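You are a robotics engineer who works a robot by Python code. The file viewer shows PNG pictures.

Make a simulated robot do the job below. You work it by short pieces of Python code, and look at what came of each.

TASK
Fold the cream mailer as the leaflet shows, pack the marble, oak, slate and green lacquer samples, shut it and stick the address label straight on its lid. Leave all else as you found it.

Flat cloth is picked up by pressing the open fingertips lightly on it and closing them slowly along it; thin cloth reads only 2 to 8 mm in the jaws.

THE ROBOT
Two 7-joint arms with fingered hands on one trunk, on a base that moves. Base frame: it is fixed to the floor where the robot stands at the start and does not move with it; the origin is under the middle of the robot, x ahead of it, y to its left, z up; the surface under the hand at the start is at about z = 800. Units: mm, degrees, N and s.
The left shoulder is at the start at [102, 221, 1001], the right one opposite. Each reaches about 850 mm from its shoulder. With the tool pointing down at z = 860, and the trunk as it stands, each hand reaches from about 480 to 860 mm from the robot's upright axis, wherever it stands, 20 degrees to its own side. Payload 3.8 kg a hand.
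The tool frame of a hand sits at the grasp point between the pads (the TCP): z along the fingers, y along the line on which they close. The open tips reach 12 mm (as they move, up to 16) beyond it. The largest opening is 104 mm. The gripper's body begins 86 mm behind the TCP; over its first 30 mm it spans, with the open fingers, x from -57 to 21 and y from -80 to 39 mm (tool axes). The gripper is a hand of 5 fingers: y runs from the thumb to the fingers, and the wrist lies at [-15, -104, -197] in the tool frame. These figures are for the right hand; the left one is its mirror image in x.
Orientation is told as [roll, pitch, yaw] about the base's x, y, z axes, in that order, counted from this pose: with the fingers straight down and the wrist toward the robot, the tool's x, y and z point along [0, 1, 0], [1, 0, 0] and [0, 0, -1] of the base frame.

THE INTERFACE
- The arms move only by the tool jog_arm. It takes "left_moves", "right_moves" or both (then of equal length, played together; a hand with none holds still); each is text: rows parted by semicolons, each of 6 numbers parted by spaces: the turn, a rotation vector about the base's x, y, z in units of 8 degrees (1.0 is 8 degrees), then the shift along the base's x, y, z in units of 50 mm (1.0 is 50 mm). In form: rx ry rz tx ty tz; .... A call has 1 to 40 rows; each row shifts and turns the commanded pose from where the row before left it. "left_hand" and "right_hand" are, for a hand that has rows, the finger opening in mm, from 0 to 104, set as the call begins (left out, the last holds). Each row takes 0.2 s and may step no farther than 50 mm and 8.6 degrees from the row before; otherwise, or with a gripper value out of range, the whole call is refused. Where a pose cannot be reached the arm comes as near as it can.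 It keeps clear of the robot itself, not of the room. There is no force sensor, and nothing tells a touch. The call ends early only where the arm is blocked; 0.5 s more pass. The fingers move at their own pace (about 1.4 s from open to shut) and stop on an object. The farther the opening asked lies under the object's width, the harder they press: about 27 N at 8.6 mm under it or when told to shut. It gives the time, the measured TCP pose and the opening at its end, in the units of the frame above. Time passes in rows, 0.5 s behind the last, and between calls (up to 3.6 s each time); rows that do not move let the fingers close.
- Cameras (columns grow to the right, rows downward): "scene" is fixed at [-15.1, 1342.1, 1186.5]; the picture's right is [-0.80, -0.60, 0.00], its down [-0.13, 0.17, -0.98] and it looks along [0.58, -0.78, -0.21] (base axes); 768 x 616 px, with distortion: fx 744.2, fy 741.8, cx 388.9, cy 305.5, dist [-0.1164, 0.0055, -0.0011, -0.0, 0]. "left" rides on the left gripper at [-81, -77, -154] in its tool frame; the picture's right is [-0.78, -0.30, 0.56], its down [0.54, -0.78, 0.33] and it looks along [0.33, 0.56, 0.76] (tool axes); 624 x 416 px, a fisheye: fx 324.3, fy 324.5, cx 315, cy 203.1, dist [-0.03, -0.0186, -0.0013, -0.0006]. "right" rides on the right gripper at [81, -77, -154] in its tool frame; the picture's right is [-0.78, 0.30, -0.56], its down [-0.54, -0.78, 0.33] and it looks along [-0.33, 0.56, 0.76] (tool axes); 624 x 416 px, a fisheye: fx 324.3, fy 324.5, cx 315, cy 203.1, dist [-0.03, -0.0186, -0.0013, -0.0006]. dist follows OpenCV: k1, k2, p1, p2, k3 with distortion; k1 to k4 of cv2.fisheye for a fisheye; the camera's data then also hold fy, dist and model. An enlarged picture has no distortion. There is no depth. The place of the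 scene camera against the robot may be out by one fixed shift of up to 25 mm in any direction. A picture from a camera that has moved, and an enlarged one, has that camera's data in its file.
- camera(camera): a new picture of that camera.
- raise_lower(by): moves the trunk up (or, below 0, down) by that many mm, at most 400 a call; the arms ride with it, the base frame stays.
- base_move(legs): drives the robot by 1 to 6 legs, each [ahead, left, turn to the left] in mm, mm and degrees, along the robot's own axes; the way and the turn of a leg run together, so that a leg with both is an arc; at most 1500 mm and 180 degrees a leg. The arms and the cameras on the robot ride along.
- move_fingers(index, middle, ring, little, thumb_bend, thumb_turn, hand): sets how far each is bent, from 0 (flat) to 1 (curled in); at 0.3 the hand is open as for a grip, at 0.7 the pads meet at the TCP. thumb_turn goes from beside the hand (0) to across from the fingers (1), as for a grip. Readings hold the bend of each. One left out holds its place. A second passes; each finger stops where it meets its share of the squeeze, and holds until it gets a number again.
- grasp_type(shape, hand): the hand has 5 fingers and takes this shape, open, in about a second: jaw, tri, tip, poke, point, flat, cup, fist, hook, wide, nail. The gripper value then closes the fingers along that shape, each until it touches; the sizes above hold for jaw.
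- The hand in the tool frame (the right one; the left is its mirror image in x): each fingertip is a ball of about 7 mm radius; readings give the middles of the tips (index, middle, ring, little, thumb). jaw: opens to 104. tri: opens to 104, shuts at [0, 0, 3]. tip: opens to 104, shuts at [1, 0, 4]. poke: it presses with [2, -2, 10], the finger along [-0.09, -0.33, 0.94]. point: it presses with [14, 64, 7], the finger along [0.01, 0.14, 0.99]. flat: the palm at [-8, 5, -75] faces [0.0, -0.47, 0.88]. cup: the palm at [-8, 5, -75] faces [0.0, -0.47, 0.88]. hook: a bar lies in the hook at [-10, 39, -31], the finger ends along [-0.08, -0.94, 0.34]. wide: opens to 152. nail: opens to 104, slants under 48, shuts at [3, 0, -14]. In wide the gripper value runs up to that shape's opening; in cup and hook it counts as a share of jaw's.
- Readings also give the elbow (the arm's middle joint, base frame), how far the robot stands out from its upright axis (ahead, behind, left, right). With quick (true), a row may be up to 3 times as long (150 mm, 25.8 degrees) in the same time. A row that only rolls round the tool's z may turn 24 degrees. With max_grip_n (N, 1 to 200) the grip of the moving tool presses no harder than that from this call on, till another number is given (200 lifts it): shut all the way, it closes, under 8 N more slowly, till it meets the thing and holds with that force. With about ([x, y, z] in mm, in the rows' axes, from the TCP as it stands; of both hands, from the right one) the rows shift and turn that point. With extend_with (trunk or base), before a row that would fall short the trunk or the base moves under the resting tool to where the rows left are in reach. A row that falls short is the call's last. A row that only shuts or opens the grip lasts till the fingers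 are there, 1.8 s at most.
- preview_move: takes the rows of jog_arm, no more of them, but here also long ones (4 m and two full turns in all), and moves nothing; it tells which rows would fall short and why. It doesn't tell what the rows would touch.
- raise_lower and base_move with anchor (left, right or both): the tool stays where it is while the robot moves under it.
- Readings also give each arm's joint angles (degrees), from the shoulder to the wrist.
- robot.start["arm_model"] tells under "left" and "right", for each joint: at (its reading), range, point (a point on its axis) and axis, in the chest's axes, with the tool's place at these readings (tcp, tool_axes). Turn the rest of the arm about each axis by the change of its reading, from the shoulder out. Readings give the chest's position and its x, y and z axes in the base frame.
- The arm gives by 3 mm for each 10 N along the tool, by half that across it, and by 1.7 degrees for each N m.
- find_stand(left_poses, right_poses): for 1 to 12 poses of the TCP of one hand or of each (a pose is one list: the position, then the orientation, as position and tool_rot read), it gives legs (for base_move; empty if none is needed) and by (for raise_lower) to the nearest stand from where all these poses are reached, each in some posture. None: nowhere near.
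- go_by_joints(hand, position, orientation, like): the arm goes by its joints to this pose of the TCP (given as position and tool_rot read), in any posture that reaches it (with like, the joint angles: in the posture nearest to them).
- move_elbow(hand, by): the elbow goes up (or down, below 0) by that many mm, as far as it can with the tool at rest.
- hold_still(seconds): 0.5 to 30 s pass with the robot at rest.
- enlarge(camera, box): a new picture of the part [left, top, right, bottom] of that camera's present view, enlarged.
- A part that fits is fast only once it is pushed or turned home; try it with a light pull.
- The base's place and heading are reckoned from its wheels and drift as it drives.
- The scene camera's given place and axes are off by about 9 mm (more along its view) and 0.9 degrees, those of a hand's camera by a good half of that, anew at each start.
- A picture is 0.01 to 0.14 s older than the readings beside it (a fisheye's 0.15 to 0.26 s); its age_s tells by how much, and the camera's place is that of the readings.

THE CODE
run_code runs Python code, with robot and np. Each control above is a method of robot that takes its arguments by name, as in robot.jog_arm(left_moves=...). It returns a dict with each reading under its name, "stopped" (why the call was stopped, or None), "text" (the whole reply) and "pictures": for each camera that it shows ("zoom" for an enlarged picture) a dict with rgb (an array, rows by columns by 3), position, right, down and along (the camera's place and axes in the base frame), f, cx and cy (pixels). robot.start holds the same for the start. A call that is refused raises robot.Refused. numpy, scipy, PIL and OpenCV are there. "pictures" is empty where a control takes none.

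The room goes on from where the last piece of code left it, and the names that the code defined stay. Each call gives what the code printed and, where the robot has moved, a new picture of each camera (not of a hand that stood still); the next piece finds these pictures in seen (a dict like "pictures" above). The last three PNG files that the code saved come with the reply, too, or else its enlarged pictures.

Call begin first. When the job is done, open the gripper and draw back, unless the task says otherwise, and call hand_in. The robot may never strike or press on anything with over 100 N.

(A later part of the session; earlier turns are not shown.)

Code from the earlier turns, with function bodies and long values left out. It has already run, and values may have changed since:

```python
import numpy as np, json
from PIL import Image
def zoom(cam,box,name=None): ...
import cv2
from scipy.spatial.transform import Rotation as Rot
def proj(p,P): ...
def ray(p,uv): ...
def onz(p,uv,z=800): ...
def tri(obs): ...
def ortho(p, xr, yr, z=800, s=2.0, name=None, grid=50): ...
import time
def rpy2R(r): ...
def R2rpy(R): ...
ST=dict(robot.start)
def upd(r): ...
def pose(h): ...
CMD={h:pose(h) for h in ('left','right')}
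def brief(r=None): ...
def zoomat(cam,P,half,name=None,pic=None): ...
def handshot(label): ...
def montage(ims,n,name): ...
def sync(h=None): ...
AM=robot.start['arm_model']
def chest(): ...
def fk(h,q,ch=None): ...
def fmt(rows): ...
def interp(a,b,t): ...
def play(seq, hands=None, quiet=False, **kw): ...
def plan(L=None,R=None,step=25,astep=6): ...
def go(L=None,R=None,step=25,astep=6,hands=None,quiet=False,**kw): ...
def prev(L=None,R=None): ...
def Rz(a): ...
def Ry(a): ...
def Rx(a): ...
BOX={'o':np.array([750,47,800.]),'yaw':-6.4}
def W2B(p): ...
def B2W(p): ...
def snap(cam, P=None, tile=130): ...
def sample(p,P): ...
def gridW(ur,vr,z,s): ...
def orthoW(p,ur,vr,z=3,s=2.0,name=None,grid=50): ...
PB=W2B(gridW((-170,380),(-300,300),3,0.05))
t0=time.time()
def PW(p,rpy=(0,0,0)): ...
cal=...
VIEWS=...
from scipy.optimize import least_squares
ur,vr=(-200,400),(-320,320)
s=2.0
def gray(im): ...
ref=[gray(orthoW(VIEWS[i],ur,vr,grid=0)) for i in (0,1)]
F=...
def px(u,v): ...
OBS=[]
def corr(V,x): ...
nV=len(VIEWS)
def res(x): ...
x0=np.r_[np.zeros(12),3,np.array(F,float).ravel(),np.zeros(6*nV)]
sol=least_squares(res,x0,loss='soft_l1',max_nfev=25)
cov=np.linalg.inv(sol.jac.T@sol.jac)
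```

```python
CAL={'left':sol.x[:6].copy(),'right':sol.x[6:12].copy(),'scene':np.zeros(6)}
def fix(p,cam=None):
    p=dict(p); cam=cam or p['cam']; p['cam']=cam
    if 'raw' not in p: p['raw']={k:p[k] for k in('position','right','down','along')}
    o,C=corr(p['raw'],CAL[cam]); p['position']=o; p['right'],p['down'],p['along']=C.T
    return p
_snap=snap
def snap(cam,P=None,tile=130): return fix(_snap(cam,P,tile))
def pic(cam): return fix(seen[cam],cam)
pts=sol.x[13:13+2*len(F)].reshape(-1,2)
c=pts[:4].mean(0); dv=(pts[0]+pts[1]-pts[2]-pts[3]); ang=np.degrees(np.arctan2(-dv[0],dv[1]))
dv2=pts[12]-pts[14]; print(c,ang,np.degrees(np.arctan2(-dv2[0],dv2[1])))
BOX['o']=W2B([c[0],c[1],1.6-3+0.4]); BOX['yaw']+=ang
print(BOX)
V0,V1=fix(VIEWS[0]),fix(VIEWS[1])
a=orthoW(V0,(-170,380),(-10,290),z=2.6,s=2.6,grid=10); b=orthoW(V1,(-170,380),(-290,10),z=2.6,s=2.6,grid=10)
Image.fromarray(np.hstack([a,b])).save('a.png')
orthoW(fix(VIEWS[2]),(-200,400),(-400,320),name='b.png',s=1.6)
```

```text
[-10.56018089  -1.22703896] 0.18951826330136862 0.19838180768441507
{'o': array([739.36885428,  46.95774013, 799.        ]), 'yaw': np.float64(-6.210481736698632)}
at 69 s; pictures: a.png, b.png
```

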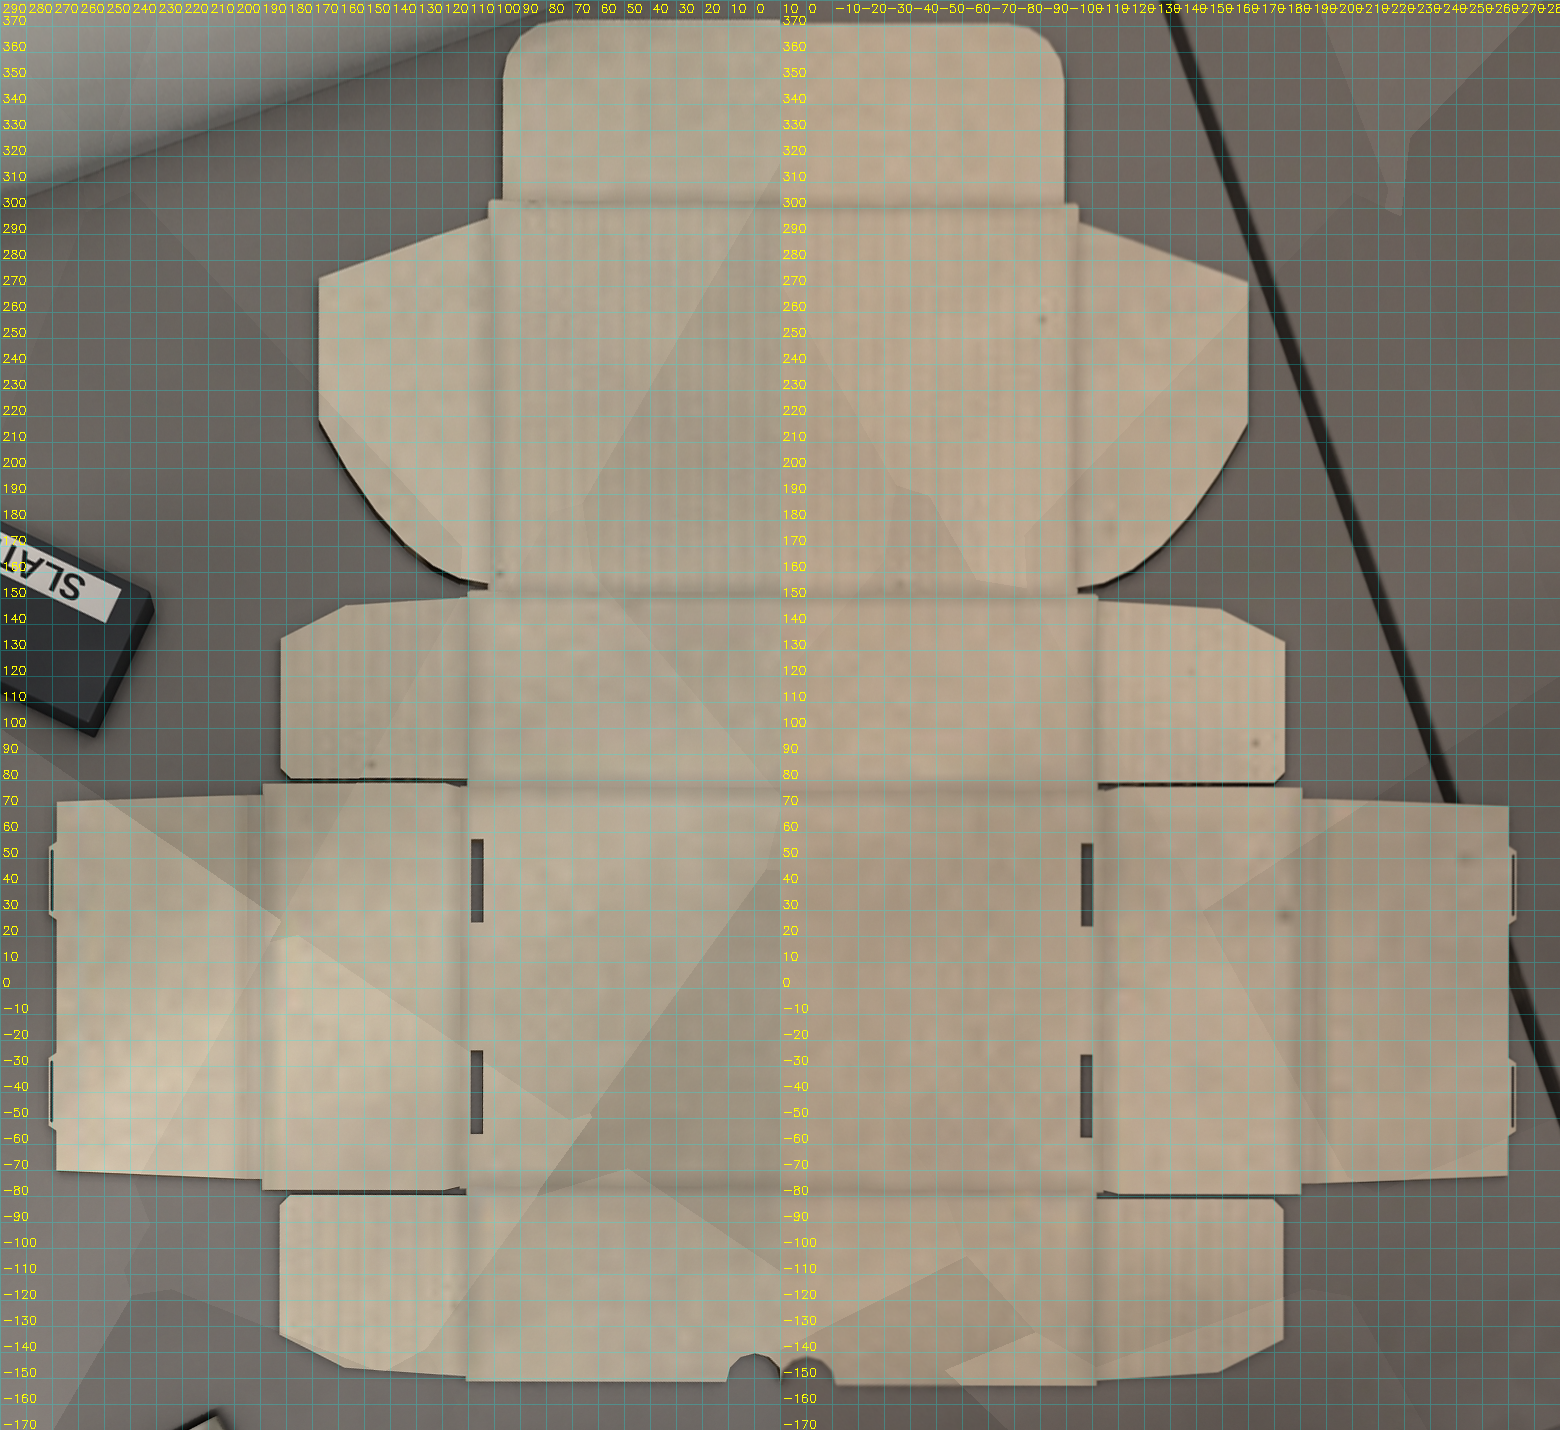

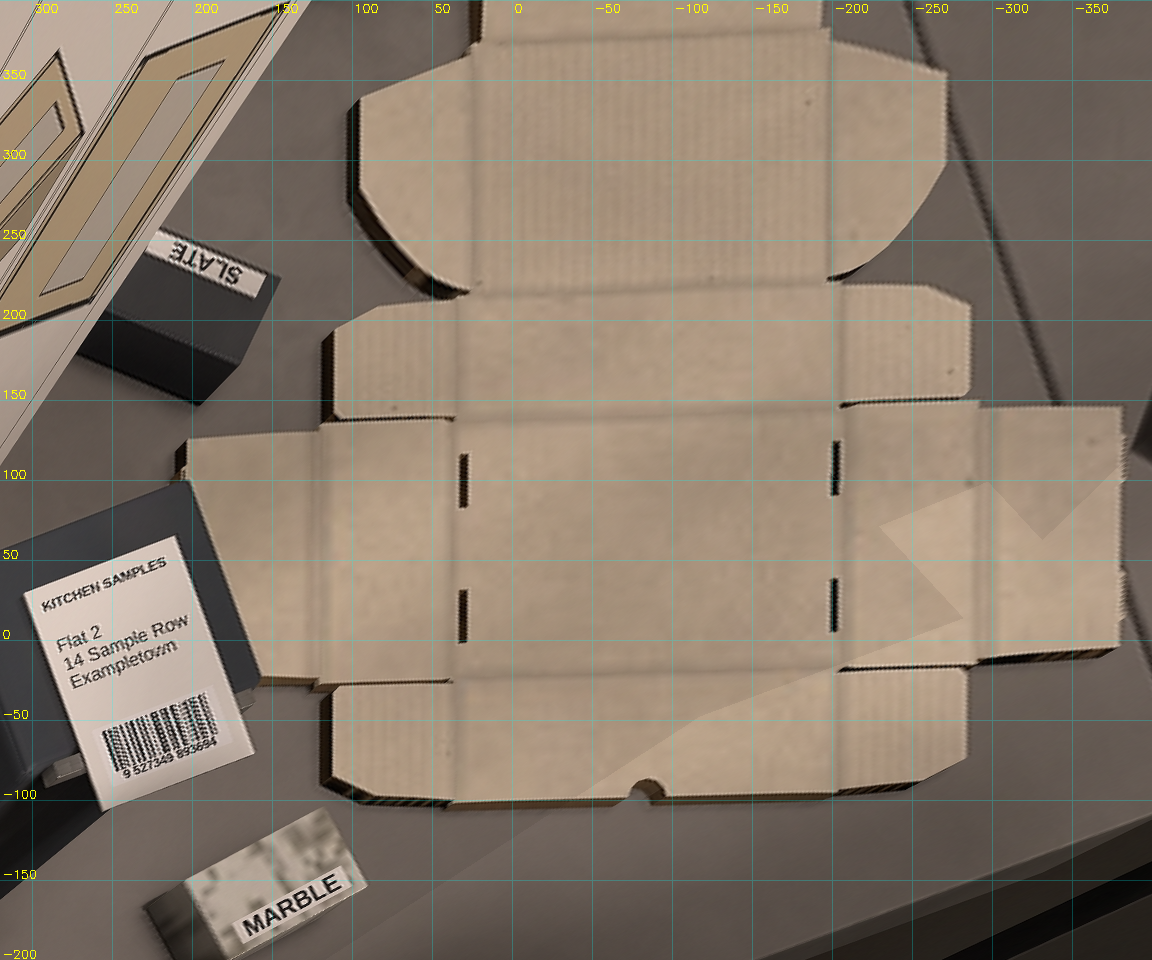

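```python
cor=[((463,481),(41,107)),((463,616),(-41,107)),((835,468),(41,-107)),((834,605),(-41,-107)),((648,779),(-141,0)),((360,99),(272,168)),((361,189),(218,168)),((947,73),(272,-168)),((335,330),(134,183)),((970,305),(134,-183)),((188,440),(71,269)),((1122,407),(71,-269)),((1120,648),(-71,-269)),((333,777),(-134,183)),((967,757),(-134,-183))]
Vs=fix(VIEWS[2]); Cs=np.array([Vs['right'],Vs['down'],Vs['along']])
ob=[]
for (x,y),(u,v) in cor:
    P=W2B([400-y/1.6,320-x/1.6,3]); d=P-Vs['position']; ob.append((Cs@(d/np.linalg.norm(d)),W2B([u,v,2.6])))
def rs(x):
    o,C=corr(Vs['raw'],x); out=[]
    for d,P in ob:
        e=C.T@(P-o); out+=list((e/np.linalg.norm(e)-d)*744/0.3)
    return np.r_[out,x[:3]/20,x[3:]/0.8]
s2=least_squares(rs,np.zeros(6)); print(np.round(s2.x,2),np.abs(s2.fun).mean()); CAL['scene']=s2.x
# ---- mailer model
def mir(P): return [(u,-v) for u,v in P]
PAN={}
def addp(n,par,hp,hd,poly): PAN[n]=dict(par=par,hp=np.array(hp+(1.3,),float),hd=np.array(hd+(0,),float),poly=np.array([(u,v,1.3) for u,v in poly],float))
addp('floor',None,(0,0),(0,1),[(77,113),(77,-113),(-77,-113),(-77,113)])
addp('F','floor',(-77,0),(0,1),[(-77,111),(-152,111),(-152,11),(-141,0),(-152,-11),(-152,-111),(-77,-111)])
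addp('B','floor',(77,0),(0,-1),[(77,111),(152,111),(152,-111),(77,-111)])
addp('lid','B',(152,0),(0,-1),[(152,103),(301.5,103),(301.5,-103),(152,-103)])
addp('tuck','lid',(301.5,0),(0,-1),[(301.5,98),(352,98),(366,91),(372,78),(372,-78),(366,-91),(352,-98),(301.5,-98)])
ear=[(80,111),(80,179),(84,183),(134,183),(147,158),(150,111)]
wing=[(155,103),(158,115),(170,135),(190,152),(218,168),(272,168),(296,103)]
for sd,sg in (('L',1),('R',-1)):
    f=(lambda P:P) if sg>0 else mir
    addp('eB'+sd,'B',(0,111*sg),(sg,0),f(ear))
    addp('eF'+sd,'F',(0,111*sg),(sg,0),f([(-u,v) for u,v in ear]))
    addp('w'+sd,'lid',(0,103*sg),(sg,0),f(wing))
    addp('S'+sd,'floor',(0,113*sg),(sg,0),f([(78,113),(78,189),(-78,189),(-78,113)]))
    addp('p'+sd,'S'+sd,(0,189*sg),(sg,0),f([(74,189),(74,197),(-74,197),(-74,189)]))
    addp('i'+sd,'p'+sd,(0,197*sg),(sg,0),f([(74,197),(71,269),(55,269),(54,272),(27,272),(26,269),(-26,269),(-27,272),(-54,272),(-55,269),(-71,269),(-74,197)]))
ANG={k:0. for k in PAN}
def ptf(n,A=None):
    A=A or ANG; p=PAN[n]
    if p['par'] is None: return np.eye(3),np.zeros(3)
    Rp,tp=ptf(p['par'],A); Rn=Rot.from_rotvec(p['hd']*np.radians(A[n])).as_matrix()
    return Rp@Rn, Rp@(p['hp']-Rn@p['hp'])+tp
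def ppt(n,uv,A=None,off=0):
    Rm,t=ptf(n,A); return Rm@np.array([uv[0],uv[1],1.3+off])+t
def drawm(p,A=None,im=None,col=(255,0,0),only=None):
    im=(p['rgb'] if im is None else im).copy()
    for n,q in PAN.items():
        if only and n not in only: continue
        Rm,t=ptf(n,A); P=q['poly']@Rm.T+t; P=np.vstack([P,P[:1]])
        PP=np.vstack([np.linspace(P[i],P[i+1],8) for i in range(len(P)-1)])
        uv=proj(p,W2B(PP))
        if np.abs(uv).max()>9000: 
            uv=uv[np.abs(uv).max(1)<9000]
        if len(uv)>1: cv2.polylines(im,[np.round(uv*8).astype(np.int32)],False,col,1,cv2.LINE_AA,3)
    return im
def zoomW(cam,Pw,name=None,over=False,pad=6,base=None):
    p=base or snap(cam); uv=proj(p,W2B(np.array(Pw,float))); H,W=p['rgb'].shape[:2]
    uv=np.clip(uv,0,[W,H]); a=uv.min(0)-pad; b=uv.max(0)+pad; c=(a+b)/2
    asp=H/W if cam=='scene' else 1
    hx=max((b[0]-a[0])/2,(b[1]-a[1])/2/asp,30); hx=min(hx,H/2/asp); hy=hx*asp
    x=np.clip(c[0],hx,W-hx); y=np.clip(c[1],hy,H-hy)
    z=fix(zoom(cam,[x-hx,y-hy,x+hx,y+hy]),cam)
    if name: Image.fromarray(drawm(z) if over else z['rgb']).save(name)
    return z
z=zoomW('scene',[(-160,270,0),(380,-100,0),(380,100,0),(-160,-270,0)],'a.png',True)
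Image.fromarray(drawm(pic('left'))).save('b.png')
```

```text
[ -9.59   5.01 -37.35  -0.64   0.12   0.41] 0.31982017170222554
at 72 s; pictures: a.png, b.png
```

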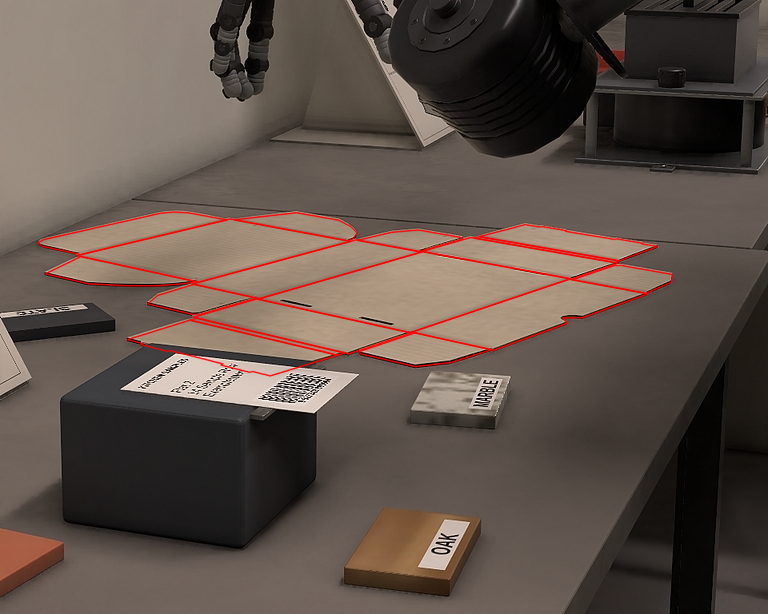

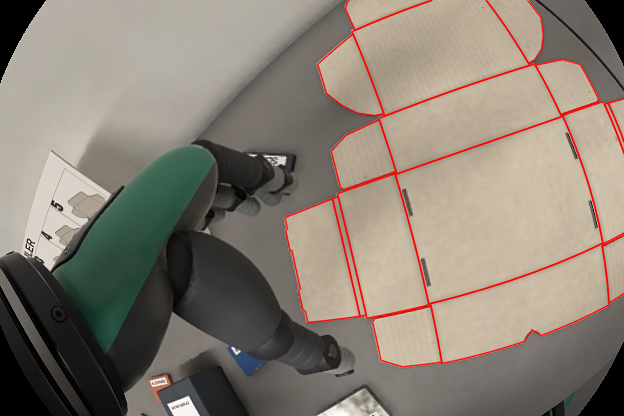

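```python
def tipsW(h):
    p,R=pose(h); return B2W(np.array(ST[h+'_fingertips'])@R.T+p)
def at(local,Pw,rpy):
    # pose that puts the tool-frame point 'local' at the work-frame point Pw
    R=Rz(BOX['yaw'])@rpy2R(rpy); return (W2B(Pw)-R@np.array(local,float),R)
def still(t=0.5): return upd(robot.hold_still(seconds=t))
def arms():
    for h in('left','right'): print(h,'elbow',ST[h+'_elbow'],'q',ST[h+'_joint angles'])
r=upd(robot.move_elbow(hand='left',by=140)); arms(); sync()
upd(robot.grasp_type(shape='nail',hand='left'))
L=PW((-170,70,80),(0,0,0)); R=PW((25,-45,80),(0,0,80))
t=prev(L,R)
if 'every row' in t:
    go(L,R,hands={'left':40,'right':80}); arms()
    print(ST['left_fingertips'],ST['right_fingertips'])
```

```text
left elbow [515.9, 473.1, 1190.9] q [83.1, 45.2, -78.3, 101.9, 62.8, -88.0, 70.4]
right elbow [437.1, -324.2, 1233.1] q [96.1, 41.7, -94.0, 100.5, -110.3, 81.3, -104.1]
PREV 7 right hand would fall short: row 5, 6, 7 (row 5: joint 7 at its end (1 is at the shoulder); short by 12.0 mm and 7.0 degrees; another posture of the arm reaches the last pose; with extend_with the robot looks for a place from which the rows are in reach)
left fingertips at the last pose, as now bent (base frame): [[630.0, 127.0, 875.0], [574.0, 144.0, 926.0], [573.0, 160.0, 933.0], [572.0, 171.0, 937.0], [518.0, 141.0, 878.0]]
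right fingertips at the last pose, as now bent (base frame): [[770.0, 56.0, 875.0], [787.0, 53.0, 874.0], [803.0, 48.0, 878.0], [817.0, 42.0, 897.0], [743.0, -58.0, 876.0]]
at 77 s; pictures: scene, left
```

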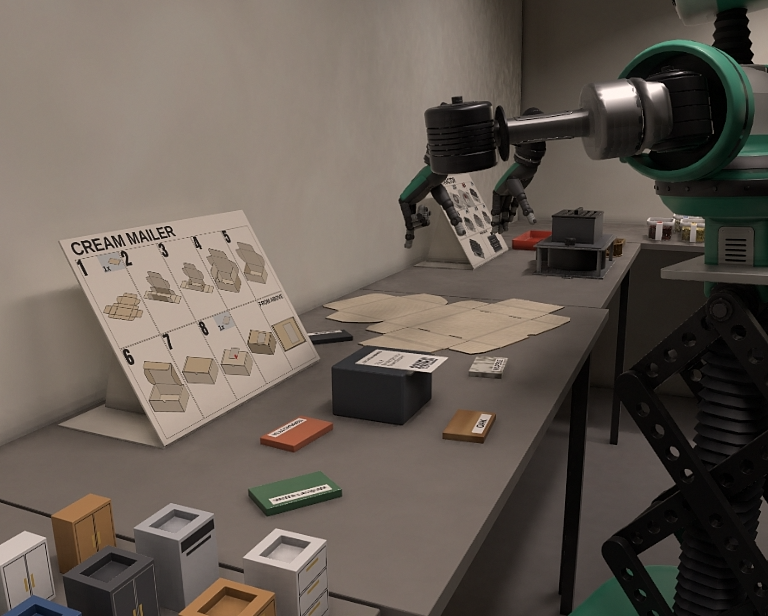

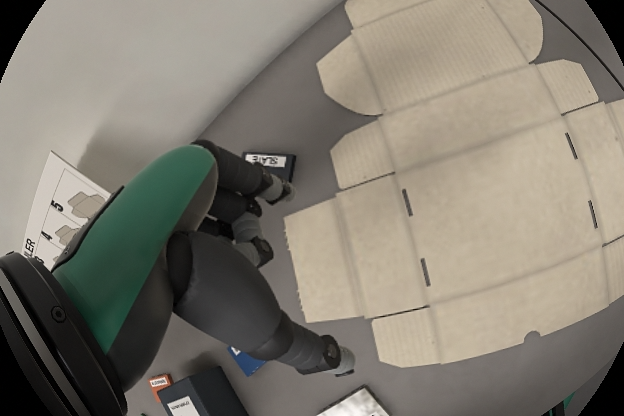

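```python
def rod(a,t):
    K=np.array([[0,-a[2],a[1]],[a[2],0,-a[0]],[-a[1],a[0],0]]); return np.eye(3)+np.sin(t)*K+(1-np.cos(t))*K@K
_A={h:(np.array(AM[h]['point']+[AM[h]['tcp']],float),np.array([np.array(a)/np.linalg.norm(a) for a in AM[h]['axis']]),np.array(AM[h]['tool_axes'],float).T,np.array(AM[h]['at']),np.array(AM[h]['range'])) for h in AM}
def fk(h,q,ch=None):
    pts,ax,T,a0,_=_A[h]; pts=pts.copy(); ax=ax.copy()
    for i in range(7):
        Ri=rod(ax[i],np.radians(q[i]-a0[i])); pts[i+1:]=(pts[i+1:]-pts[i])@Ri.T+pts[i]; ax[i+1:]=ax[i+1:]@Ri.T; T=Ri@T
    c,C=ch or chest(); return pts@C.T+c, C@T, ax@C.T
def ik(h,P,ez,q0=None,it=60):
    q=np.array(q0 if q0 is not None else ST[h+'_joint angles'],float)
    for k in range(it):
        pts,T,ax=fk(h,q); e=np.r_[P[0]-pts[7],200*Rot.from_matrix(P[1]@T.T).as_rotvec(),0.3*(ez-pts[3,2])]
        if np.abs(e).max()<0.3: break
        J=np.zeros((7,7))
        for i in range(7):
            J[:3,i]=np.cross(ax[i],pts[7]-pts[i]); J[3:6,i]=200*ax[i]
            if i<3: J[6,i]=0.3*np.cross(ax[i],pts[3]-pts[i])[2]
        dq=np.linalg.solve(J.T@J+30*np.eye(7),J.T@e); dq*=min(1,0.25/np.abs(dq).max()); q+=np.degrees(dq)
    rg=_A[h][4]; return q,np.abs(e[:6]).max(),np.minimum(q-rg[:,0],rg[:,1]-q),pts
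def reach(h,P,zs=(950,1000,1050,1100,1150,1200,1250)):
    s=''
    for ez in zs:
        q,e,m,pts=ik(h,P,ez); s+=' %d:%s'%(ez,('x%.0f'%e if e>2 or abs(pts[3,2]-ez)>15 else 'j%d/%d'%(m.argmin()+1,m.min())))
    print(h[0],s)
reach('right',R); reach('left',L)
for y in (-30,0,30,60,90,120):
    print(y); reach('right',PW((0,-45,10),(0,0,y))); reach('right',PW((0,-280,10),(0,0,y)))
```

```text
r  950:x37 1000:x6 1050:j7/-59 1100:j7/-57 1150:j7/-59 1200:j7/-66 1250:j7/-82
l  950:j4/9 1000:j4/9 1050:j4/9 1100:j4/9 1150:j4/9 1200:j4/9 1250:j4/9
-30
r  950:x11 1000:j5/-17 1050:j5/0 1100:j5/14 1150:j5/26 1200:j3/20 1250:j3/3
r  950:j5/-24 1000:j5/-8 1050:j5/1 1100:j5/9 1150:j5/16 1200:j5/22 1250:j3/1
0
r  950:j5/-30 1000:j5/-7 1050:j5/3 1100:j5/11 1150:j5/18 1200:j3/21 1250:j3/5
r  950:j7/-4 1000:j5/8 1050:j5/14 1100:j5/18 1150:j5/20 1200:j5/20 1250:j3/0
30
r  950:j7/-22 1000:j7/7 1050:j5/20 1100:j5/25 1150:j5/28 1200:j3/21 1250:j3/4
r  950:j7/-52 1000:j7/-28 1050:j7/-19 1100:j7/-12 1150:j7/-5 1200:j7/0 1250:j3/-3
60
r  950:x19 1000:j7/-39 1050:j7/-30 1100:j7/-25 1150:j7/-23 1200:j7/-29 1250:j7/-84
r  950:x20 1000:j7/-69 1050:j7/-64 1100:j7/-65 1150:j7/-70 1200:j7/-83 1250:j7/-113
90
r  950:x36 1000:j7/-87 1050:j7/-74 1100:j7/-74 1150:j7/-81 1200:j7/-96 1250:j7/-131
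r  950:x32 1000:x4 1050:j7/-99 1100:j7/-99 1150:j7/-106 1200:j7/-120 1250:x3
120
r  950:x35 1000:x21 1050:j7/-116 1100:j7/-111 1150:j7/-119 1200:x2 1250:x15
r  950:x32 1000:x19 1050:x3 1100:j7/-133 1150:j7/-141 1200:x4 1250:x16
at 77 s; pictures: none, as the robot has not moved
```

```python
QF={'right':[70,40,-60,100,60,-80,70],'left':[70,40,-60,100,-120,85,-110]}
QN={'right':[70,40,-60,100,-120,80,-110],'left':[70,40,-60,100,60,-85,70]}
def reach(h,P,zs=(1000,1050,1100,1150,1200),q0=None,show=False):
    s=''
    for ez in zs:
        q,e,m,pts=ik(h,P,ez,q0); s+=' %d:%s'%(ez,('x%.0f'%e if e>2 or abs(pts[3,2]-ez)>15 else 'j%d/%d'%(m.argmin()+1,m.min())))
        if show and ez==1100: s+=str(np.round(q).astype(int))
    print(h[0],s)
for y in (-60,-30,0,30,60,90,120):
    print(y)
    for v in (45,280):
        reach('right',PW((0,-v,10),(0,0,y)),q0=QF['right'],show=True); reach('left',PW((0,v,10),(0,0,-y)),q0=QN['left'],show=True)
```

```text
-60
r  1000:j6/13 1050:j6/12 1100:j6/18[ 69   6 -93  65  38 -97 125] 1150:j2/25 1200:j3/15
l  1000:j6/11 1050:j6/12 1100:j6/18[ 69  10 -93  69  38 -97 126] 1150:j6/26 1200:j3/17
r  1000:j6/20 1050:j6/22 1100:j6/26[ 60  43 -81  89  30 -88 112] 1150:j6/33 1200:j3/22
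l  1000:j6/21 1050:j6/23 1100:j6/27[ 58  46 -79  89  30 -87 110] 1150:j6/34 1200:j3/22
-30
r  1000:j6/25 1050:j6/27 1100:j6/31[ 68  17 -94  82  30 -83 105] 1150:j3/36 1200:j3/20
l  1000:j6/25 1050:j6/27 1100:j6/31[ 68  21 -94  85  30 -83 105] 1150:j3/36 1200:j3/21
r  1000:j6/38 1050:j6/41 1100:j6/45[ 53  52 -75  97  25 -70  87] 1150:j3/46 1200:j3/22
l  1000:j6/39 1050:j6/42 1100:j4/46[ 50  55 -71  97  25 -68  85] 1150:j4/46 1200:j3/22
0
r  1000:j2/42 1050:j6/46 1100:j2/49[ 67  27 -93  90  28 -64  80] 1150:j3/37 1200:j3/21
l  1000:j6/43 1050:j6/46 1100:j6/51[ 66  31 -92  92  27 -64  79] 1150:j3/38 1200:j3/21
r  1000:j4/46 1050:j4/46 1100:j4/46[ 45  58 -65  97  34 -49  51] 1150:j4/46 1200:j3/23
l  1000:j4/47 1050:j4/47 1100:j4/47[ 41  60 -61  97  36 -47  48] 1150:j4/47 1200:j3/23
30
r  1000:j2/45 1050:j2/53 1100:j4/54[ 65  33 -89  89  41 -45  41] 1150:j3/39 1200:j3/21
l  1000:j2/48 1050:j4/53 1100:j4/53[ 64  36 -87  91  42 -44  40] 1150:j3/40 1200:j3/21
r  1000:j4/54 1050:j4/54 1100:j4/54[ 44  58 -60  89  68 -39  -4] 1150:j4/54 1200:j3/23
l  1000:j6/54 1050:j4/55 1100:j4/55[ 40  60 -56  89  71 -39  -9] 1150:j4/55 1200:j3/23
60
r  1000:j2/41 1050:j2/51 1100:j2/55[ 65  32 -85  79  78 -39 -17] 1150:j3/41 1200:j3/20
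l  1000:j2/44 1050:j2/54 1100:j2/58[ 64  35 -83  81  79 -40 -19] 1150:j3/42 1200:j3/21
r  1000:j6/38 1050:j6/52 1100:j6/64[ 50  53 -62  75 100 -51 -57] 1150:j5/45 1200:j5/17
l  1000:j6/36 1050:j6/51 1100:j6/62[ 48  54 -59  73 101 -52 -60] 1150:j5/43 1200:j5/15
90
r  1000:j2/17 1050:j2/41 1100:j2/46[ 66  24 -82  62 104 -56 -67] 1150:j5/35 1200:j5/0
l  1000:j2/25 1050:j2/44 1100:j2/50[ 65  27 -81  63 104 -56 -68] 1150:j5/35 1200:j5/2
r  1000:x4 1050:j6/29 1100:j6/42[ 58  42 -65  55 108 -73 -92] 1150:j5/29 1200:j5/-5
l  1000:x9 1050:j6/27 1100:j6/40[ 58  43 -63  53 107 -74 -94] 1150:j5/29 1200:j5/-7
120
r  1000:x21 1050:j2/14 1100:j2/28[  67    6  -69   32   98  -82 -103] 1150:j5/10 1200:x2
l  1000:x19 1050:j6/15 1100:j6/33[  67   10  -72   36  101  -82 -103] 1150:j5/16 1200:j5/-52
r  1000:x17 1050:x3 1100:j6/17[  63   22  -46   25   81  -98 -125] 1150:j5/1 1200:x4
l  1000:x20 1050:x4 1100:j6/13[  62   20  -29   22   65 -101 -129] 1150:j5/-30 1200:x4
at 77 s; pictures: none, as the robot has not moved
```

```python
go(PW((-60,280,230),(0,0,0)),PW((-60,-200,260),(0,0,0)))
P=PW((-60,-200,260),(0,0,30)); q,e,m,_=ik('right',P,1150,QF['right']); print(q,e,m)
r=upd(robot.go_by_joints(hand='right',position=list(P[0]),orientation=list(R2rpy(P[1])),like=list(q))); sync(); brief(r); arms()
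```

```text
t=80.7 stop=None
 l p=[708.9, 330.9, 1028.4] rot=[0.0, 0.0, -6.6] w=93.4 err=[-1.1 -0.9 -0.6] aerr=[-0.  -0.  -0.4]
 r p=[659.7, -144.8, 1057.4] rot=[-0.2, -0.2, -6.4] w=103.4 err=[ 1.6  0.6 -1.6] aerr=[-0.2 -0.2 -0.2]
[ 55.52001638  63.10235274 -41.5003733  121.34108809  70.33226727
 -74.51605508  19.1127358 ] 0.006556707004733653 [114.47998362  83.89764726 105.4996267   22.65891191  93.66773273
  40.48394492 152.8872642 ]
t=85.5 stop=None
 l p=[708.5, 331.8, 1029.7] rot=[0.0, 0.0, -6.5] w=94.5 err=[0. 0. 0.] aerr=[0. 0. 0.]
 r p=[656.8, -145.8, 1058.7] rot=[0.0, 0.1, 24.0] w=103.4 err=[0. 0. 0.] aerr=[0. 0. 0.]
left elbow [370.2, 583.6, 1216.4] q [77.5, 82.0, -73.0, 125.2, 62.0, -65.6, 48.3]
right elbow [323.8, -391.9, 1153.5] q [55.1, 63.1, -41.4, 121.3, 70.2, -74.4, 18.8]
at 86 s; pictures: scene, right, left
```

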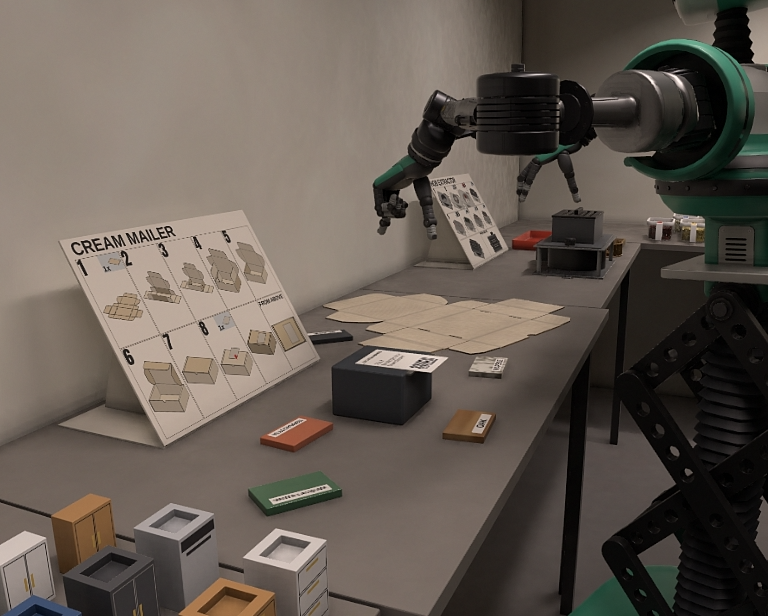

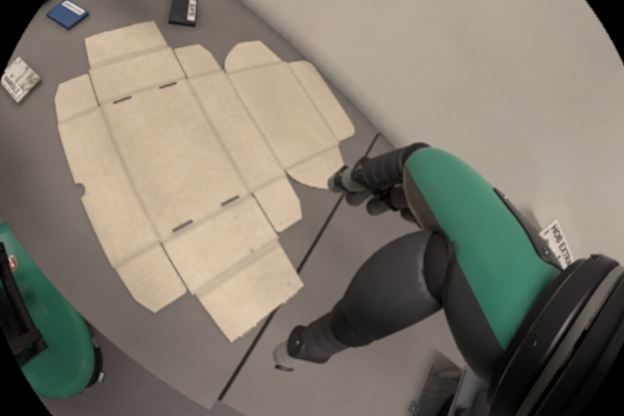

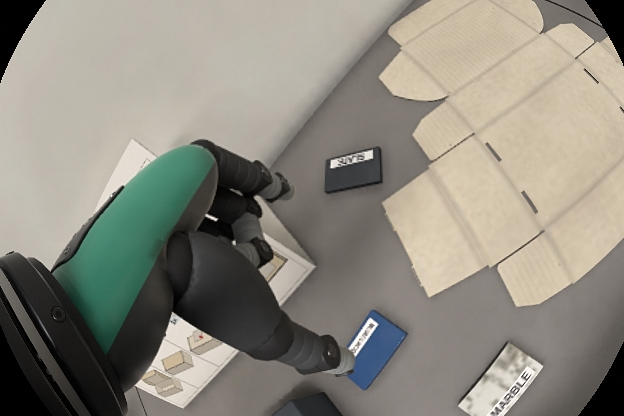

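```python
L=PW((-150,90,80),(0,0,-10)); R=PW((25,-50,60),(0,0,80))
t=prev(L,R)
if 'every row' in t:
    go(L,R,hands={'left':40,'right':80}); arms(); still(); sync()
    print(ST['left_fingertips'],ST['right_fingertips'])
    for z in (22,18,16,14,13,12,11):
        go(R=PW((25,-50,z),(0,0,80)),step=10,quiet=True)
        print(z,np.round(B2W(pose('right')[0]),1),ST['right_tool_rot'],np.round(tipsW('right')[:,2],1),np.array(ST['right_fingertips'])[:,1:].ravel())
```

```text
PREV 5 every row is in reach
left fingertips at the last pose, as now bent (base frame): [[655.0, 135.0, 876.0], [599.0, 162.0, 926.0], [601.0, 178.0, 934.0], [603.0, 189.0, 941.0], [544.0, 169.0, 878.0]]
right fingertips at the last pose, as now bent (base frame): [[771.0, 52.0, 857.0], [787.0, 49.0, 856.0], [804.0, 45.0, 860.0], [817.0, 38.0, 879.0], [743.0, -61.0, 857.0]]
t=90.7 stop=None
 l p=[600.4, 151.9, 879.1] rot=[-0.1, -0.1, -15.9] w=41.7 err=[ 0.4 -0.8  0.1] aerr=[-0.1 -0.1  0.3]
 r p=[760.8, -5.4, 858.2] rot=[0.1, -0.2, 73.8] w=78.1 err=[ 2.   0.1 -0.8] aerr=[0.2 0.  0. ]
left elbow [455.4, 518.1, 1132.2] q [63.5, 55.9, -90.8, 133.9, 23.2, -72.8, 78.1]
right elbow [442.8, -240.1, 1069.6] q [56.9, 22.0, -56.5, 66.5, 80.7, -65.9, -52.2]
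[[-1.5, 27.6, -13.9], [9.1, -3.7, -47.2], [25.3, -7.1, -54.5], [36.2, -8.1, -62.0], [-0.9, -27.4, -15.3]] [[5.9, 47.8, 4.3], [-11.7, 47.0, 4.2], [-26.8, 47.9, -0.2], [-41.8, 48.9, -15.5], [0.7, -47.8, 3.1]]
22 [ 24.9 -48.8  22.2] [0.1, -0.2, 73.7] [18.1 18.1 22.5 37.8 18.9] [ 47.8   4.3  47.    4.2  47.9  -0.2  48.9 -15.5 -47.8   3.1]
18 [ 25.1 -49.5  18.8] [0.1, -0.2, 73.7] [14.7 14.7 19.1 34.4 15.5] [ 47.8   4.3  47.    4.2  47.9  -0.2  48.9 -15.5 -47.8   3.1]
16 [ 25.3 -49.1  17.1] [0.1, -0.1, 73.7] [12.9 13.  17.3 32.6 13.9] [ 47.8   4.3  47.    4.2  47.9  -0.2  48.9 -15.5 -47.8   3.1]
14 [ 24.3 -50.1  16.3] [-0.1, -0.3, 73.6] [12.2 12.4 16.8 32.1 12.9] [ 47.8   4.3  47.    4.2  47.9  -0.2  48.9 -15.5 -47.8   3.1]
13 [ 24.6 -49.9  16.1] [-0.3, -0.5, 73.7] [12.2 12.4 16.9 32.2 12.6] [ 47.8   4.3  47.    4.2  47.9  -0.2  48.9 -15.5 -47.8   3.1]
12 [ 26.1 -48.   15.7] [-0.3, -0.6, 73.7] [11.9 12.7 16.5 31.9 12.1] [ 47.8   4.3  45.9   3.5  47.9  -0.2  48.9 -15.5 -47.8   3.1]
11 [ 26.2 -47.9  15.9] [-0.1, -0.7, 73.7] [12.2 11.8 16.7 32.1 12.2] [ 47.8   4.3  45.9   4.7  47.9  -0.2  48.9 -15.5 -47.8   3.1]
at 95 s; pictures: scene, right, left
```

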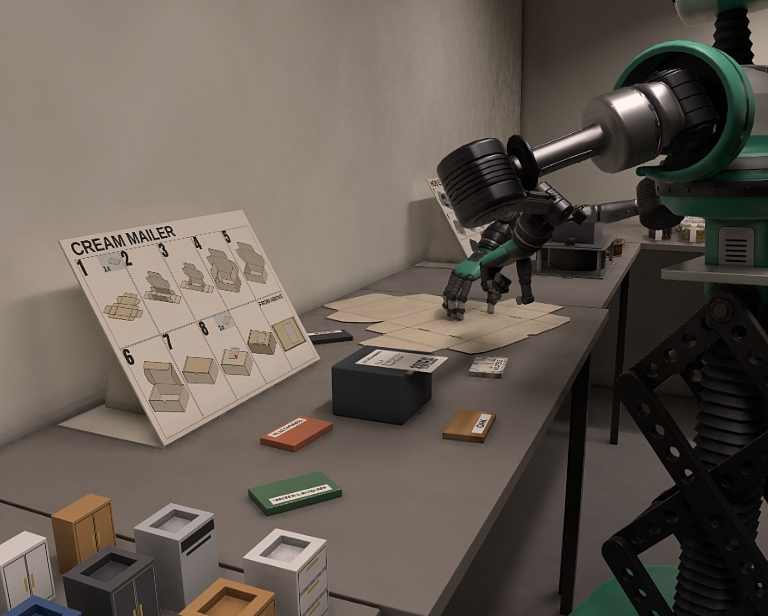

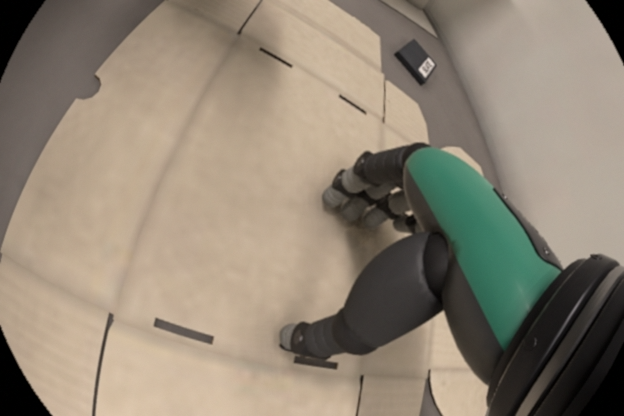

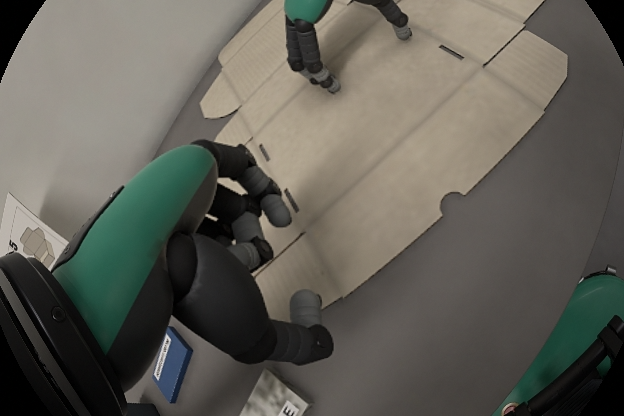

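```python
r=upd(robot.move_fingers(hand='left',index=0.92)); still(1); print(ST['left_bend'],ST['left_fingertips'])
th=np.array(ST['left_fingertips'][4]); sync('left')
go(at(th,(-168,70,30),(0,0,-5))); still(); sync('left')
for z in (16,13,11,10,9,8,7):
    go(at(th,(-168,70,z),(0,0,-5)),step=10,quiet=True)
    print(z,np.round(B2W(pose('left')[0])-B2W(CMD['left'][0]),1),ST['left_tool_rot'],np.round(tipsW('left')[4],1),ST['left_fingertips'][4])
zoomW('scene',[(-200,70,0),(-130,70,40)],'a.png');zoomW('left',[(-190,70,0),(-130,70,10)],'b.png',pad=30);zoomW('right',[(-200,70,0),(-130,70,40)],'c.png')
```

```text
[0.92, 0.93, 0.95, 0.96, 0.42, 1.0] [[-3.5, -14.9, -42.8], [9.1, -3.7, -47.2], [25.3, -7.1, -54.5], [36.2, -8.1, -62.0], [-0.9, -27.4, -15.3]]
t=99.3 stop=None
 l p=[607.4, 131.5, 814.0] rot=[0.1, 0.4, -11.3] w=16.5 err=[0.4 1.2 0.3] aerr=[ 0.2  0.4 -0.1]
 r p=[759.0, -4.0, 814.3] rot=[-0.2, -0.2, 73.7] w=78.1 err=[0.2 1.5 4.3] aerr=[ 0.1 -0.2 -0.1]
16 [ 1.3 -0.6 -0.3] [-0.2, 0.0, -11.3] [-166.7   69.5   15.7] [-0.9, -27.4, -15.3]
13 [ 1.4 -0.5 -1.8] [-0.2, 0.0, -11.2] [-166.6   69.5   11.2] [-0.9, -27.4, -15.3]
11 [ 0.6 -1.4 -0.5] [-0.2, -0.1, -11.3] [-167.4   68.7   10.5] [-0.9, -27.4, -15.3]
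10 [-0.2 -0.8  0.1] [-0.2, -0.1, -11.3] [-168.2   69.3   10.1] [-0.9, -27.4, -15.3]
9 [ 0.3 -2.3  1.2] [-0.2, -0.1, -11.3] [-167.8   67.8   10.2] [-0.9, -27.4, -15.3]
8 [ 0.2 -2.4  2. ] [-0.2, -0.1, -11.3] [-167.8   67.7   10. ] [-0.9, -27.4, -15.3]
7 [ 0.1 -2.5  2.9] [-0.3, 0.0, -11.3] [-167.9   67.6    9.9] [-0.9, -27.4, -15.3]
at 103 s; pictures: scene, left, a.png, b.png, c.png
```

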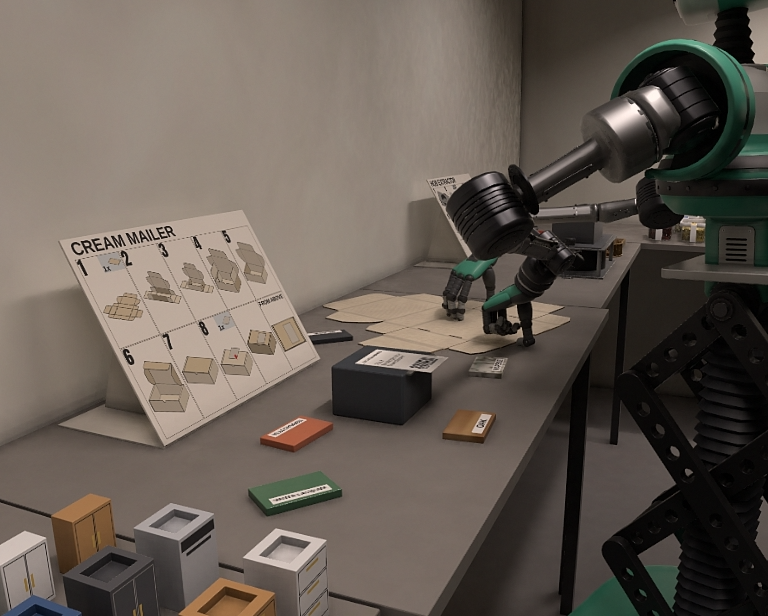

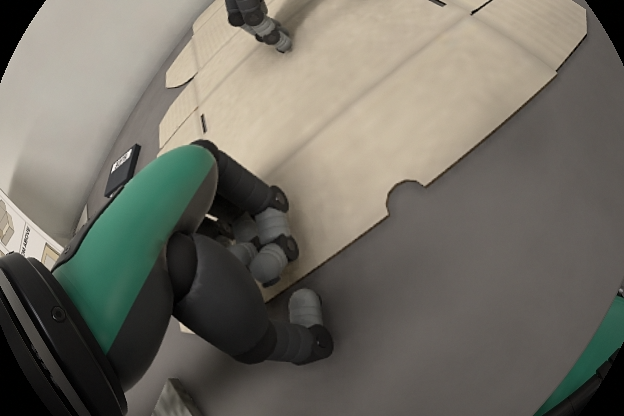

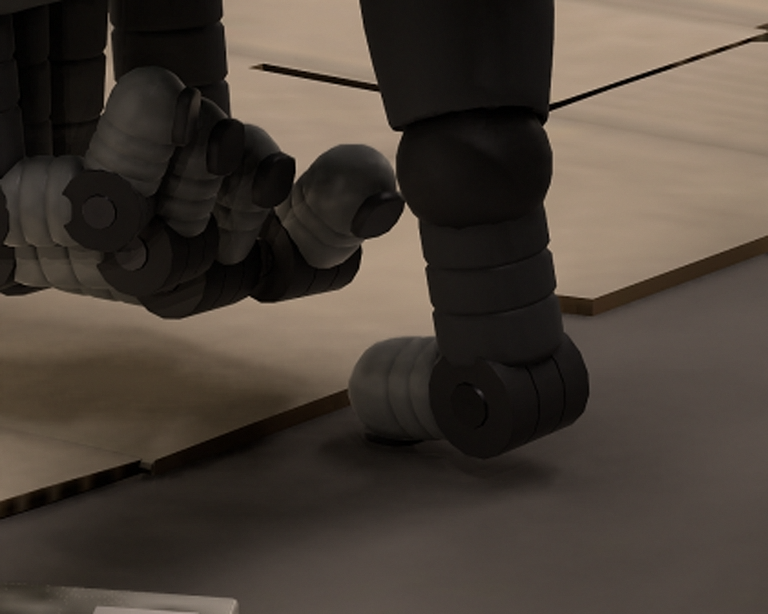

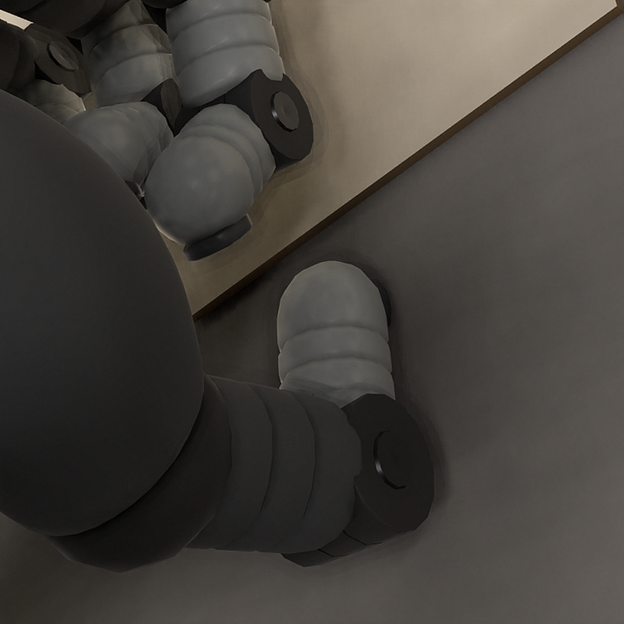

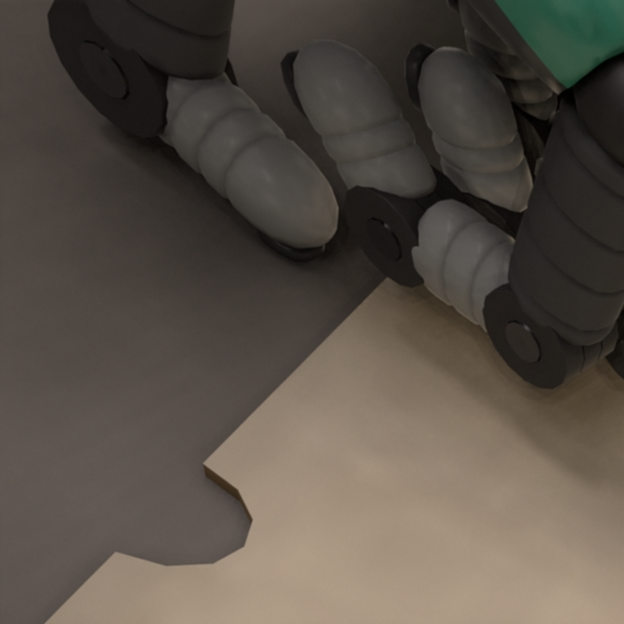

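```python
for u in (-162,-159,-157,-155,-153):
    go(at(th,(u,70,8.5),(0,0,-5)),step=3,quiet=True)
    print(u,np.round(B2W(pose('left')[0])-B2W(CMD['left'][0]),1),ST['left_tool_rot'],np.round(tipsW('left')[4],1),ST['left_fingertips'][4])
zoomW('scene',[(-200,70,0),(-130,70,40)],'a.png');zoomW('left',[(-190,70,0),(-130,70,10)],'b.png',pad=30,over=True)
```

```text
-162 [ 0.6  0.1 -0.8] [-0.3, 0.0, -11.3] [-161.3   70.3    7.7] [-0.9, -27.4, -15.3]
-159 [-0.1 -1.2  0.4] [-0.3, 0.0, -11.3] [-159.1   68.9    8.9] [-0.9, -27.4, -15.3]
-157 [-0.1  0.   0.8] [-0.3, 0.0, -11.3] [-157.1   70.1    9.3] [-0.9, -27.4, -15.3]
-155 [-0.9 -1.3  0.7] [-0.2, 0.2, -11.4] [-157.6   69.2    8.8] [-0.7, -29.2, -14.8]
-153 [-2.2 -1.7  1. ] [-0.2, 0.2, -11.4] [-156.9   68.8    9.1] [-0.7, -29.2, -14.8]
at 106 s; pictures: scene, left, a.png, b.png
```

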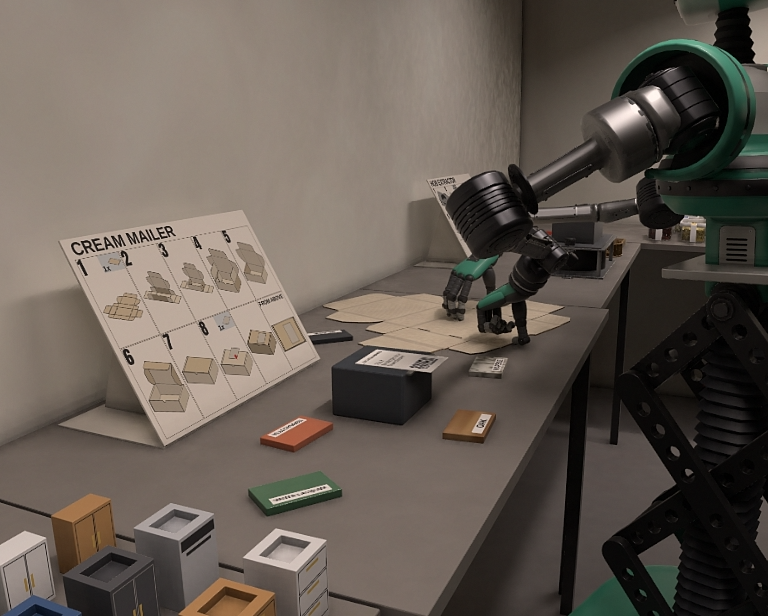

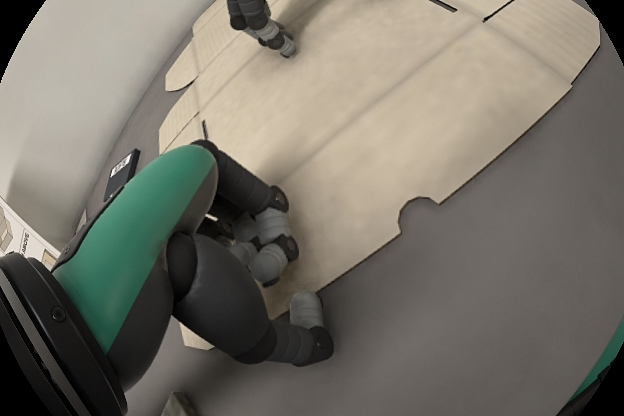

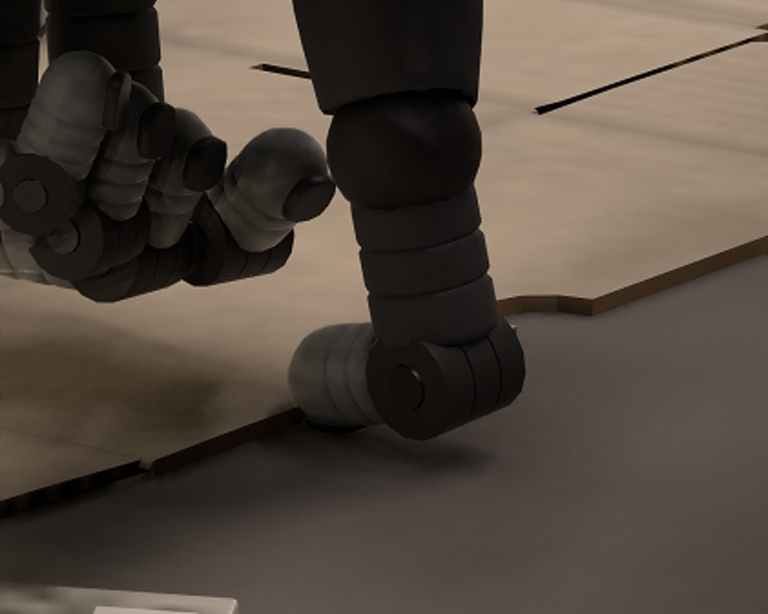

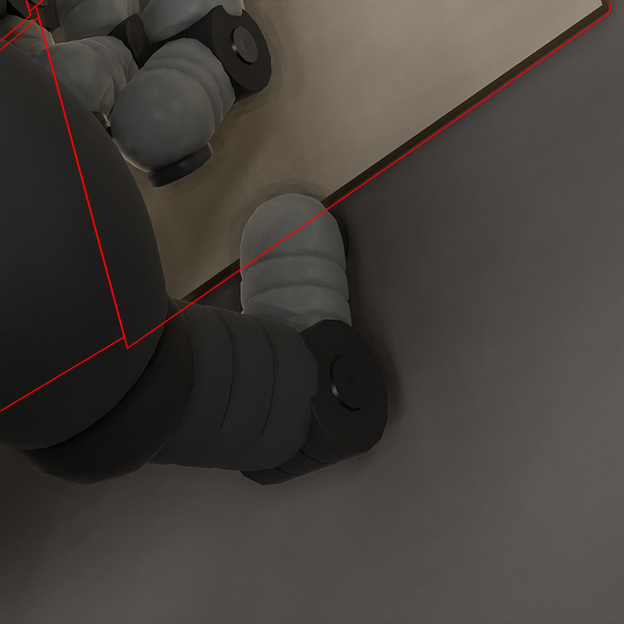

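```python
for u,z in ((-153.5,11),(-153.5,14),(-153,18),(-152,23)):
    go(at(th,(u,70,z),(0,0,-5)),step=3,quiet=True)
    print(u,z,np.round(B2W(pose('left')[0])-B2W(CMD['left'][0]),1),ST['left_tool_rot'],np.round(tipsW('left')[4],1),ST['left_fingertips'][4])
zoomW('scene',[(-200,70,0),(-130,70,40)],'a.png');zoomW('left',[(-190,70,0),(-130,70,10)],'b.png',pad=30,over=True)
```

```text
-153.5 11 [-1.2 -1.8 -0.6] [-0.1, 0.2, -11.4] [-156.4   68.7   10. ] [-0.7, -29.2, -14.8]
-153.5 14 [ 0.  -0.4 -2.5] [-0.1, 0.2, -11.4] [-155.2   70.1   11.1] [-0.7, -29.2, -14.8]
-153 18 [ 1.9 -0.7 -0.8] [-0.2, -0.1, -11.3] [-152.9   69.8   16.7] [-0.7, -29.2, -14.8]
-152 23 [0.1 0.1 0. ] [-0.3, -0.1, -11.3] [-152.9   69.8   23.2] [-1.4, -28.3, -15.5]
at 108 s; pictures: scene, left, a.png, b.png
```

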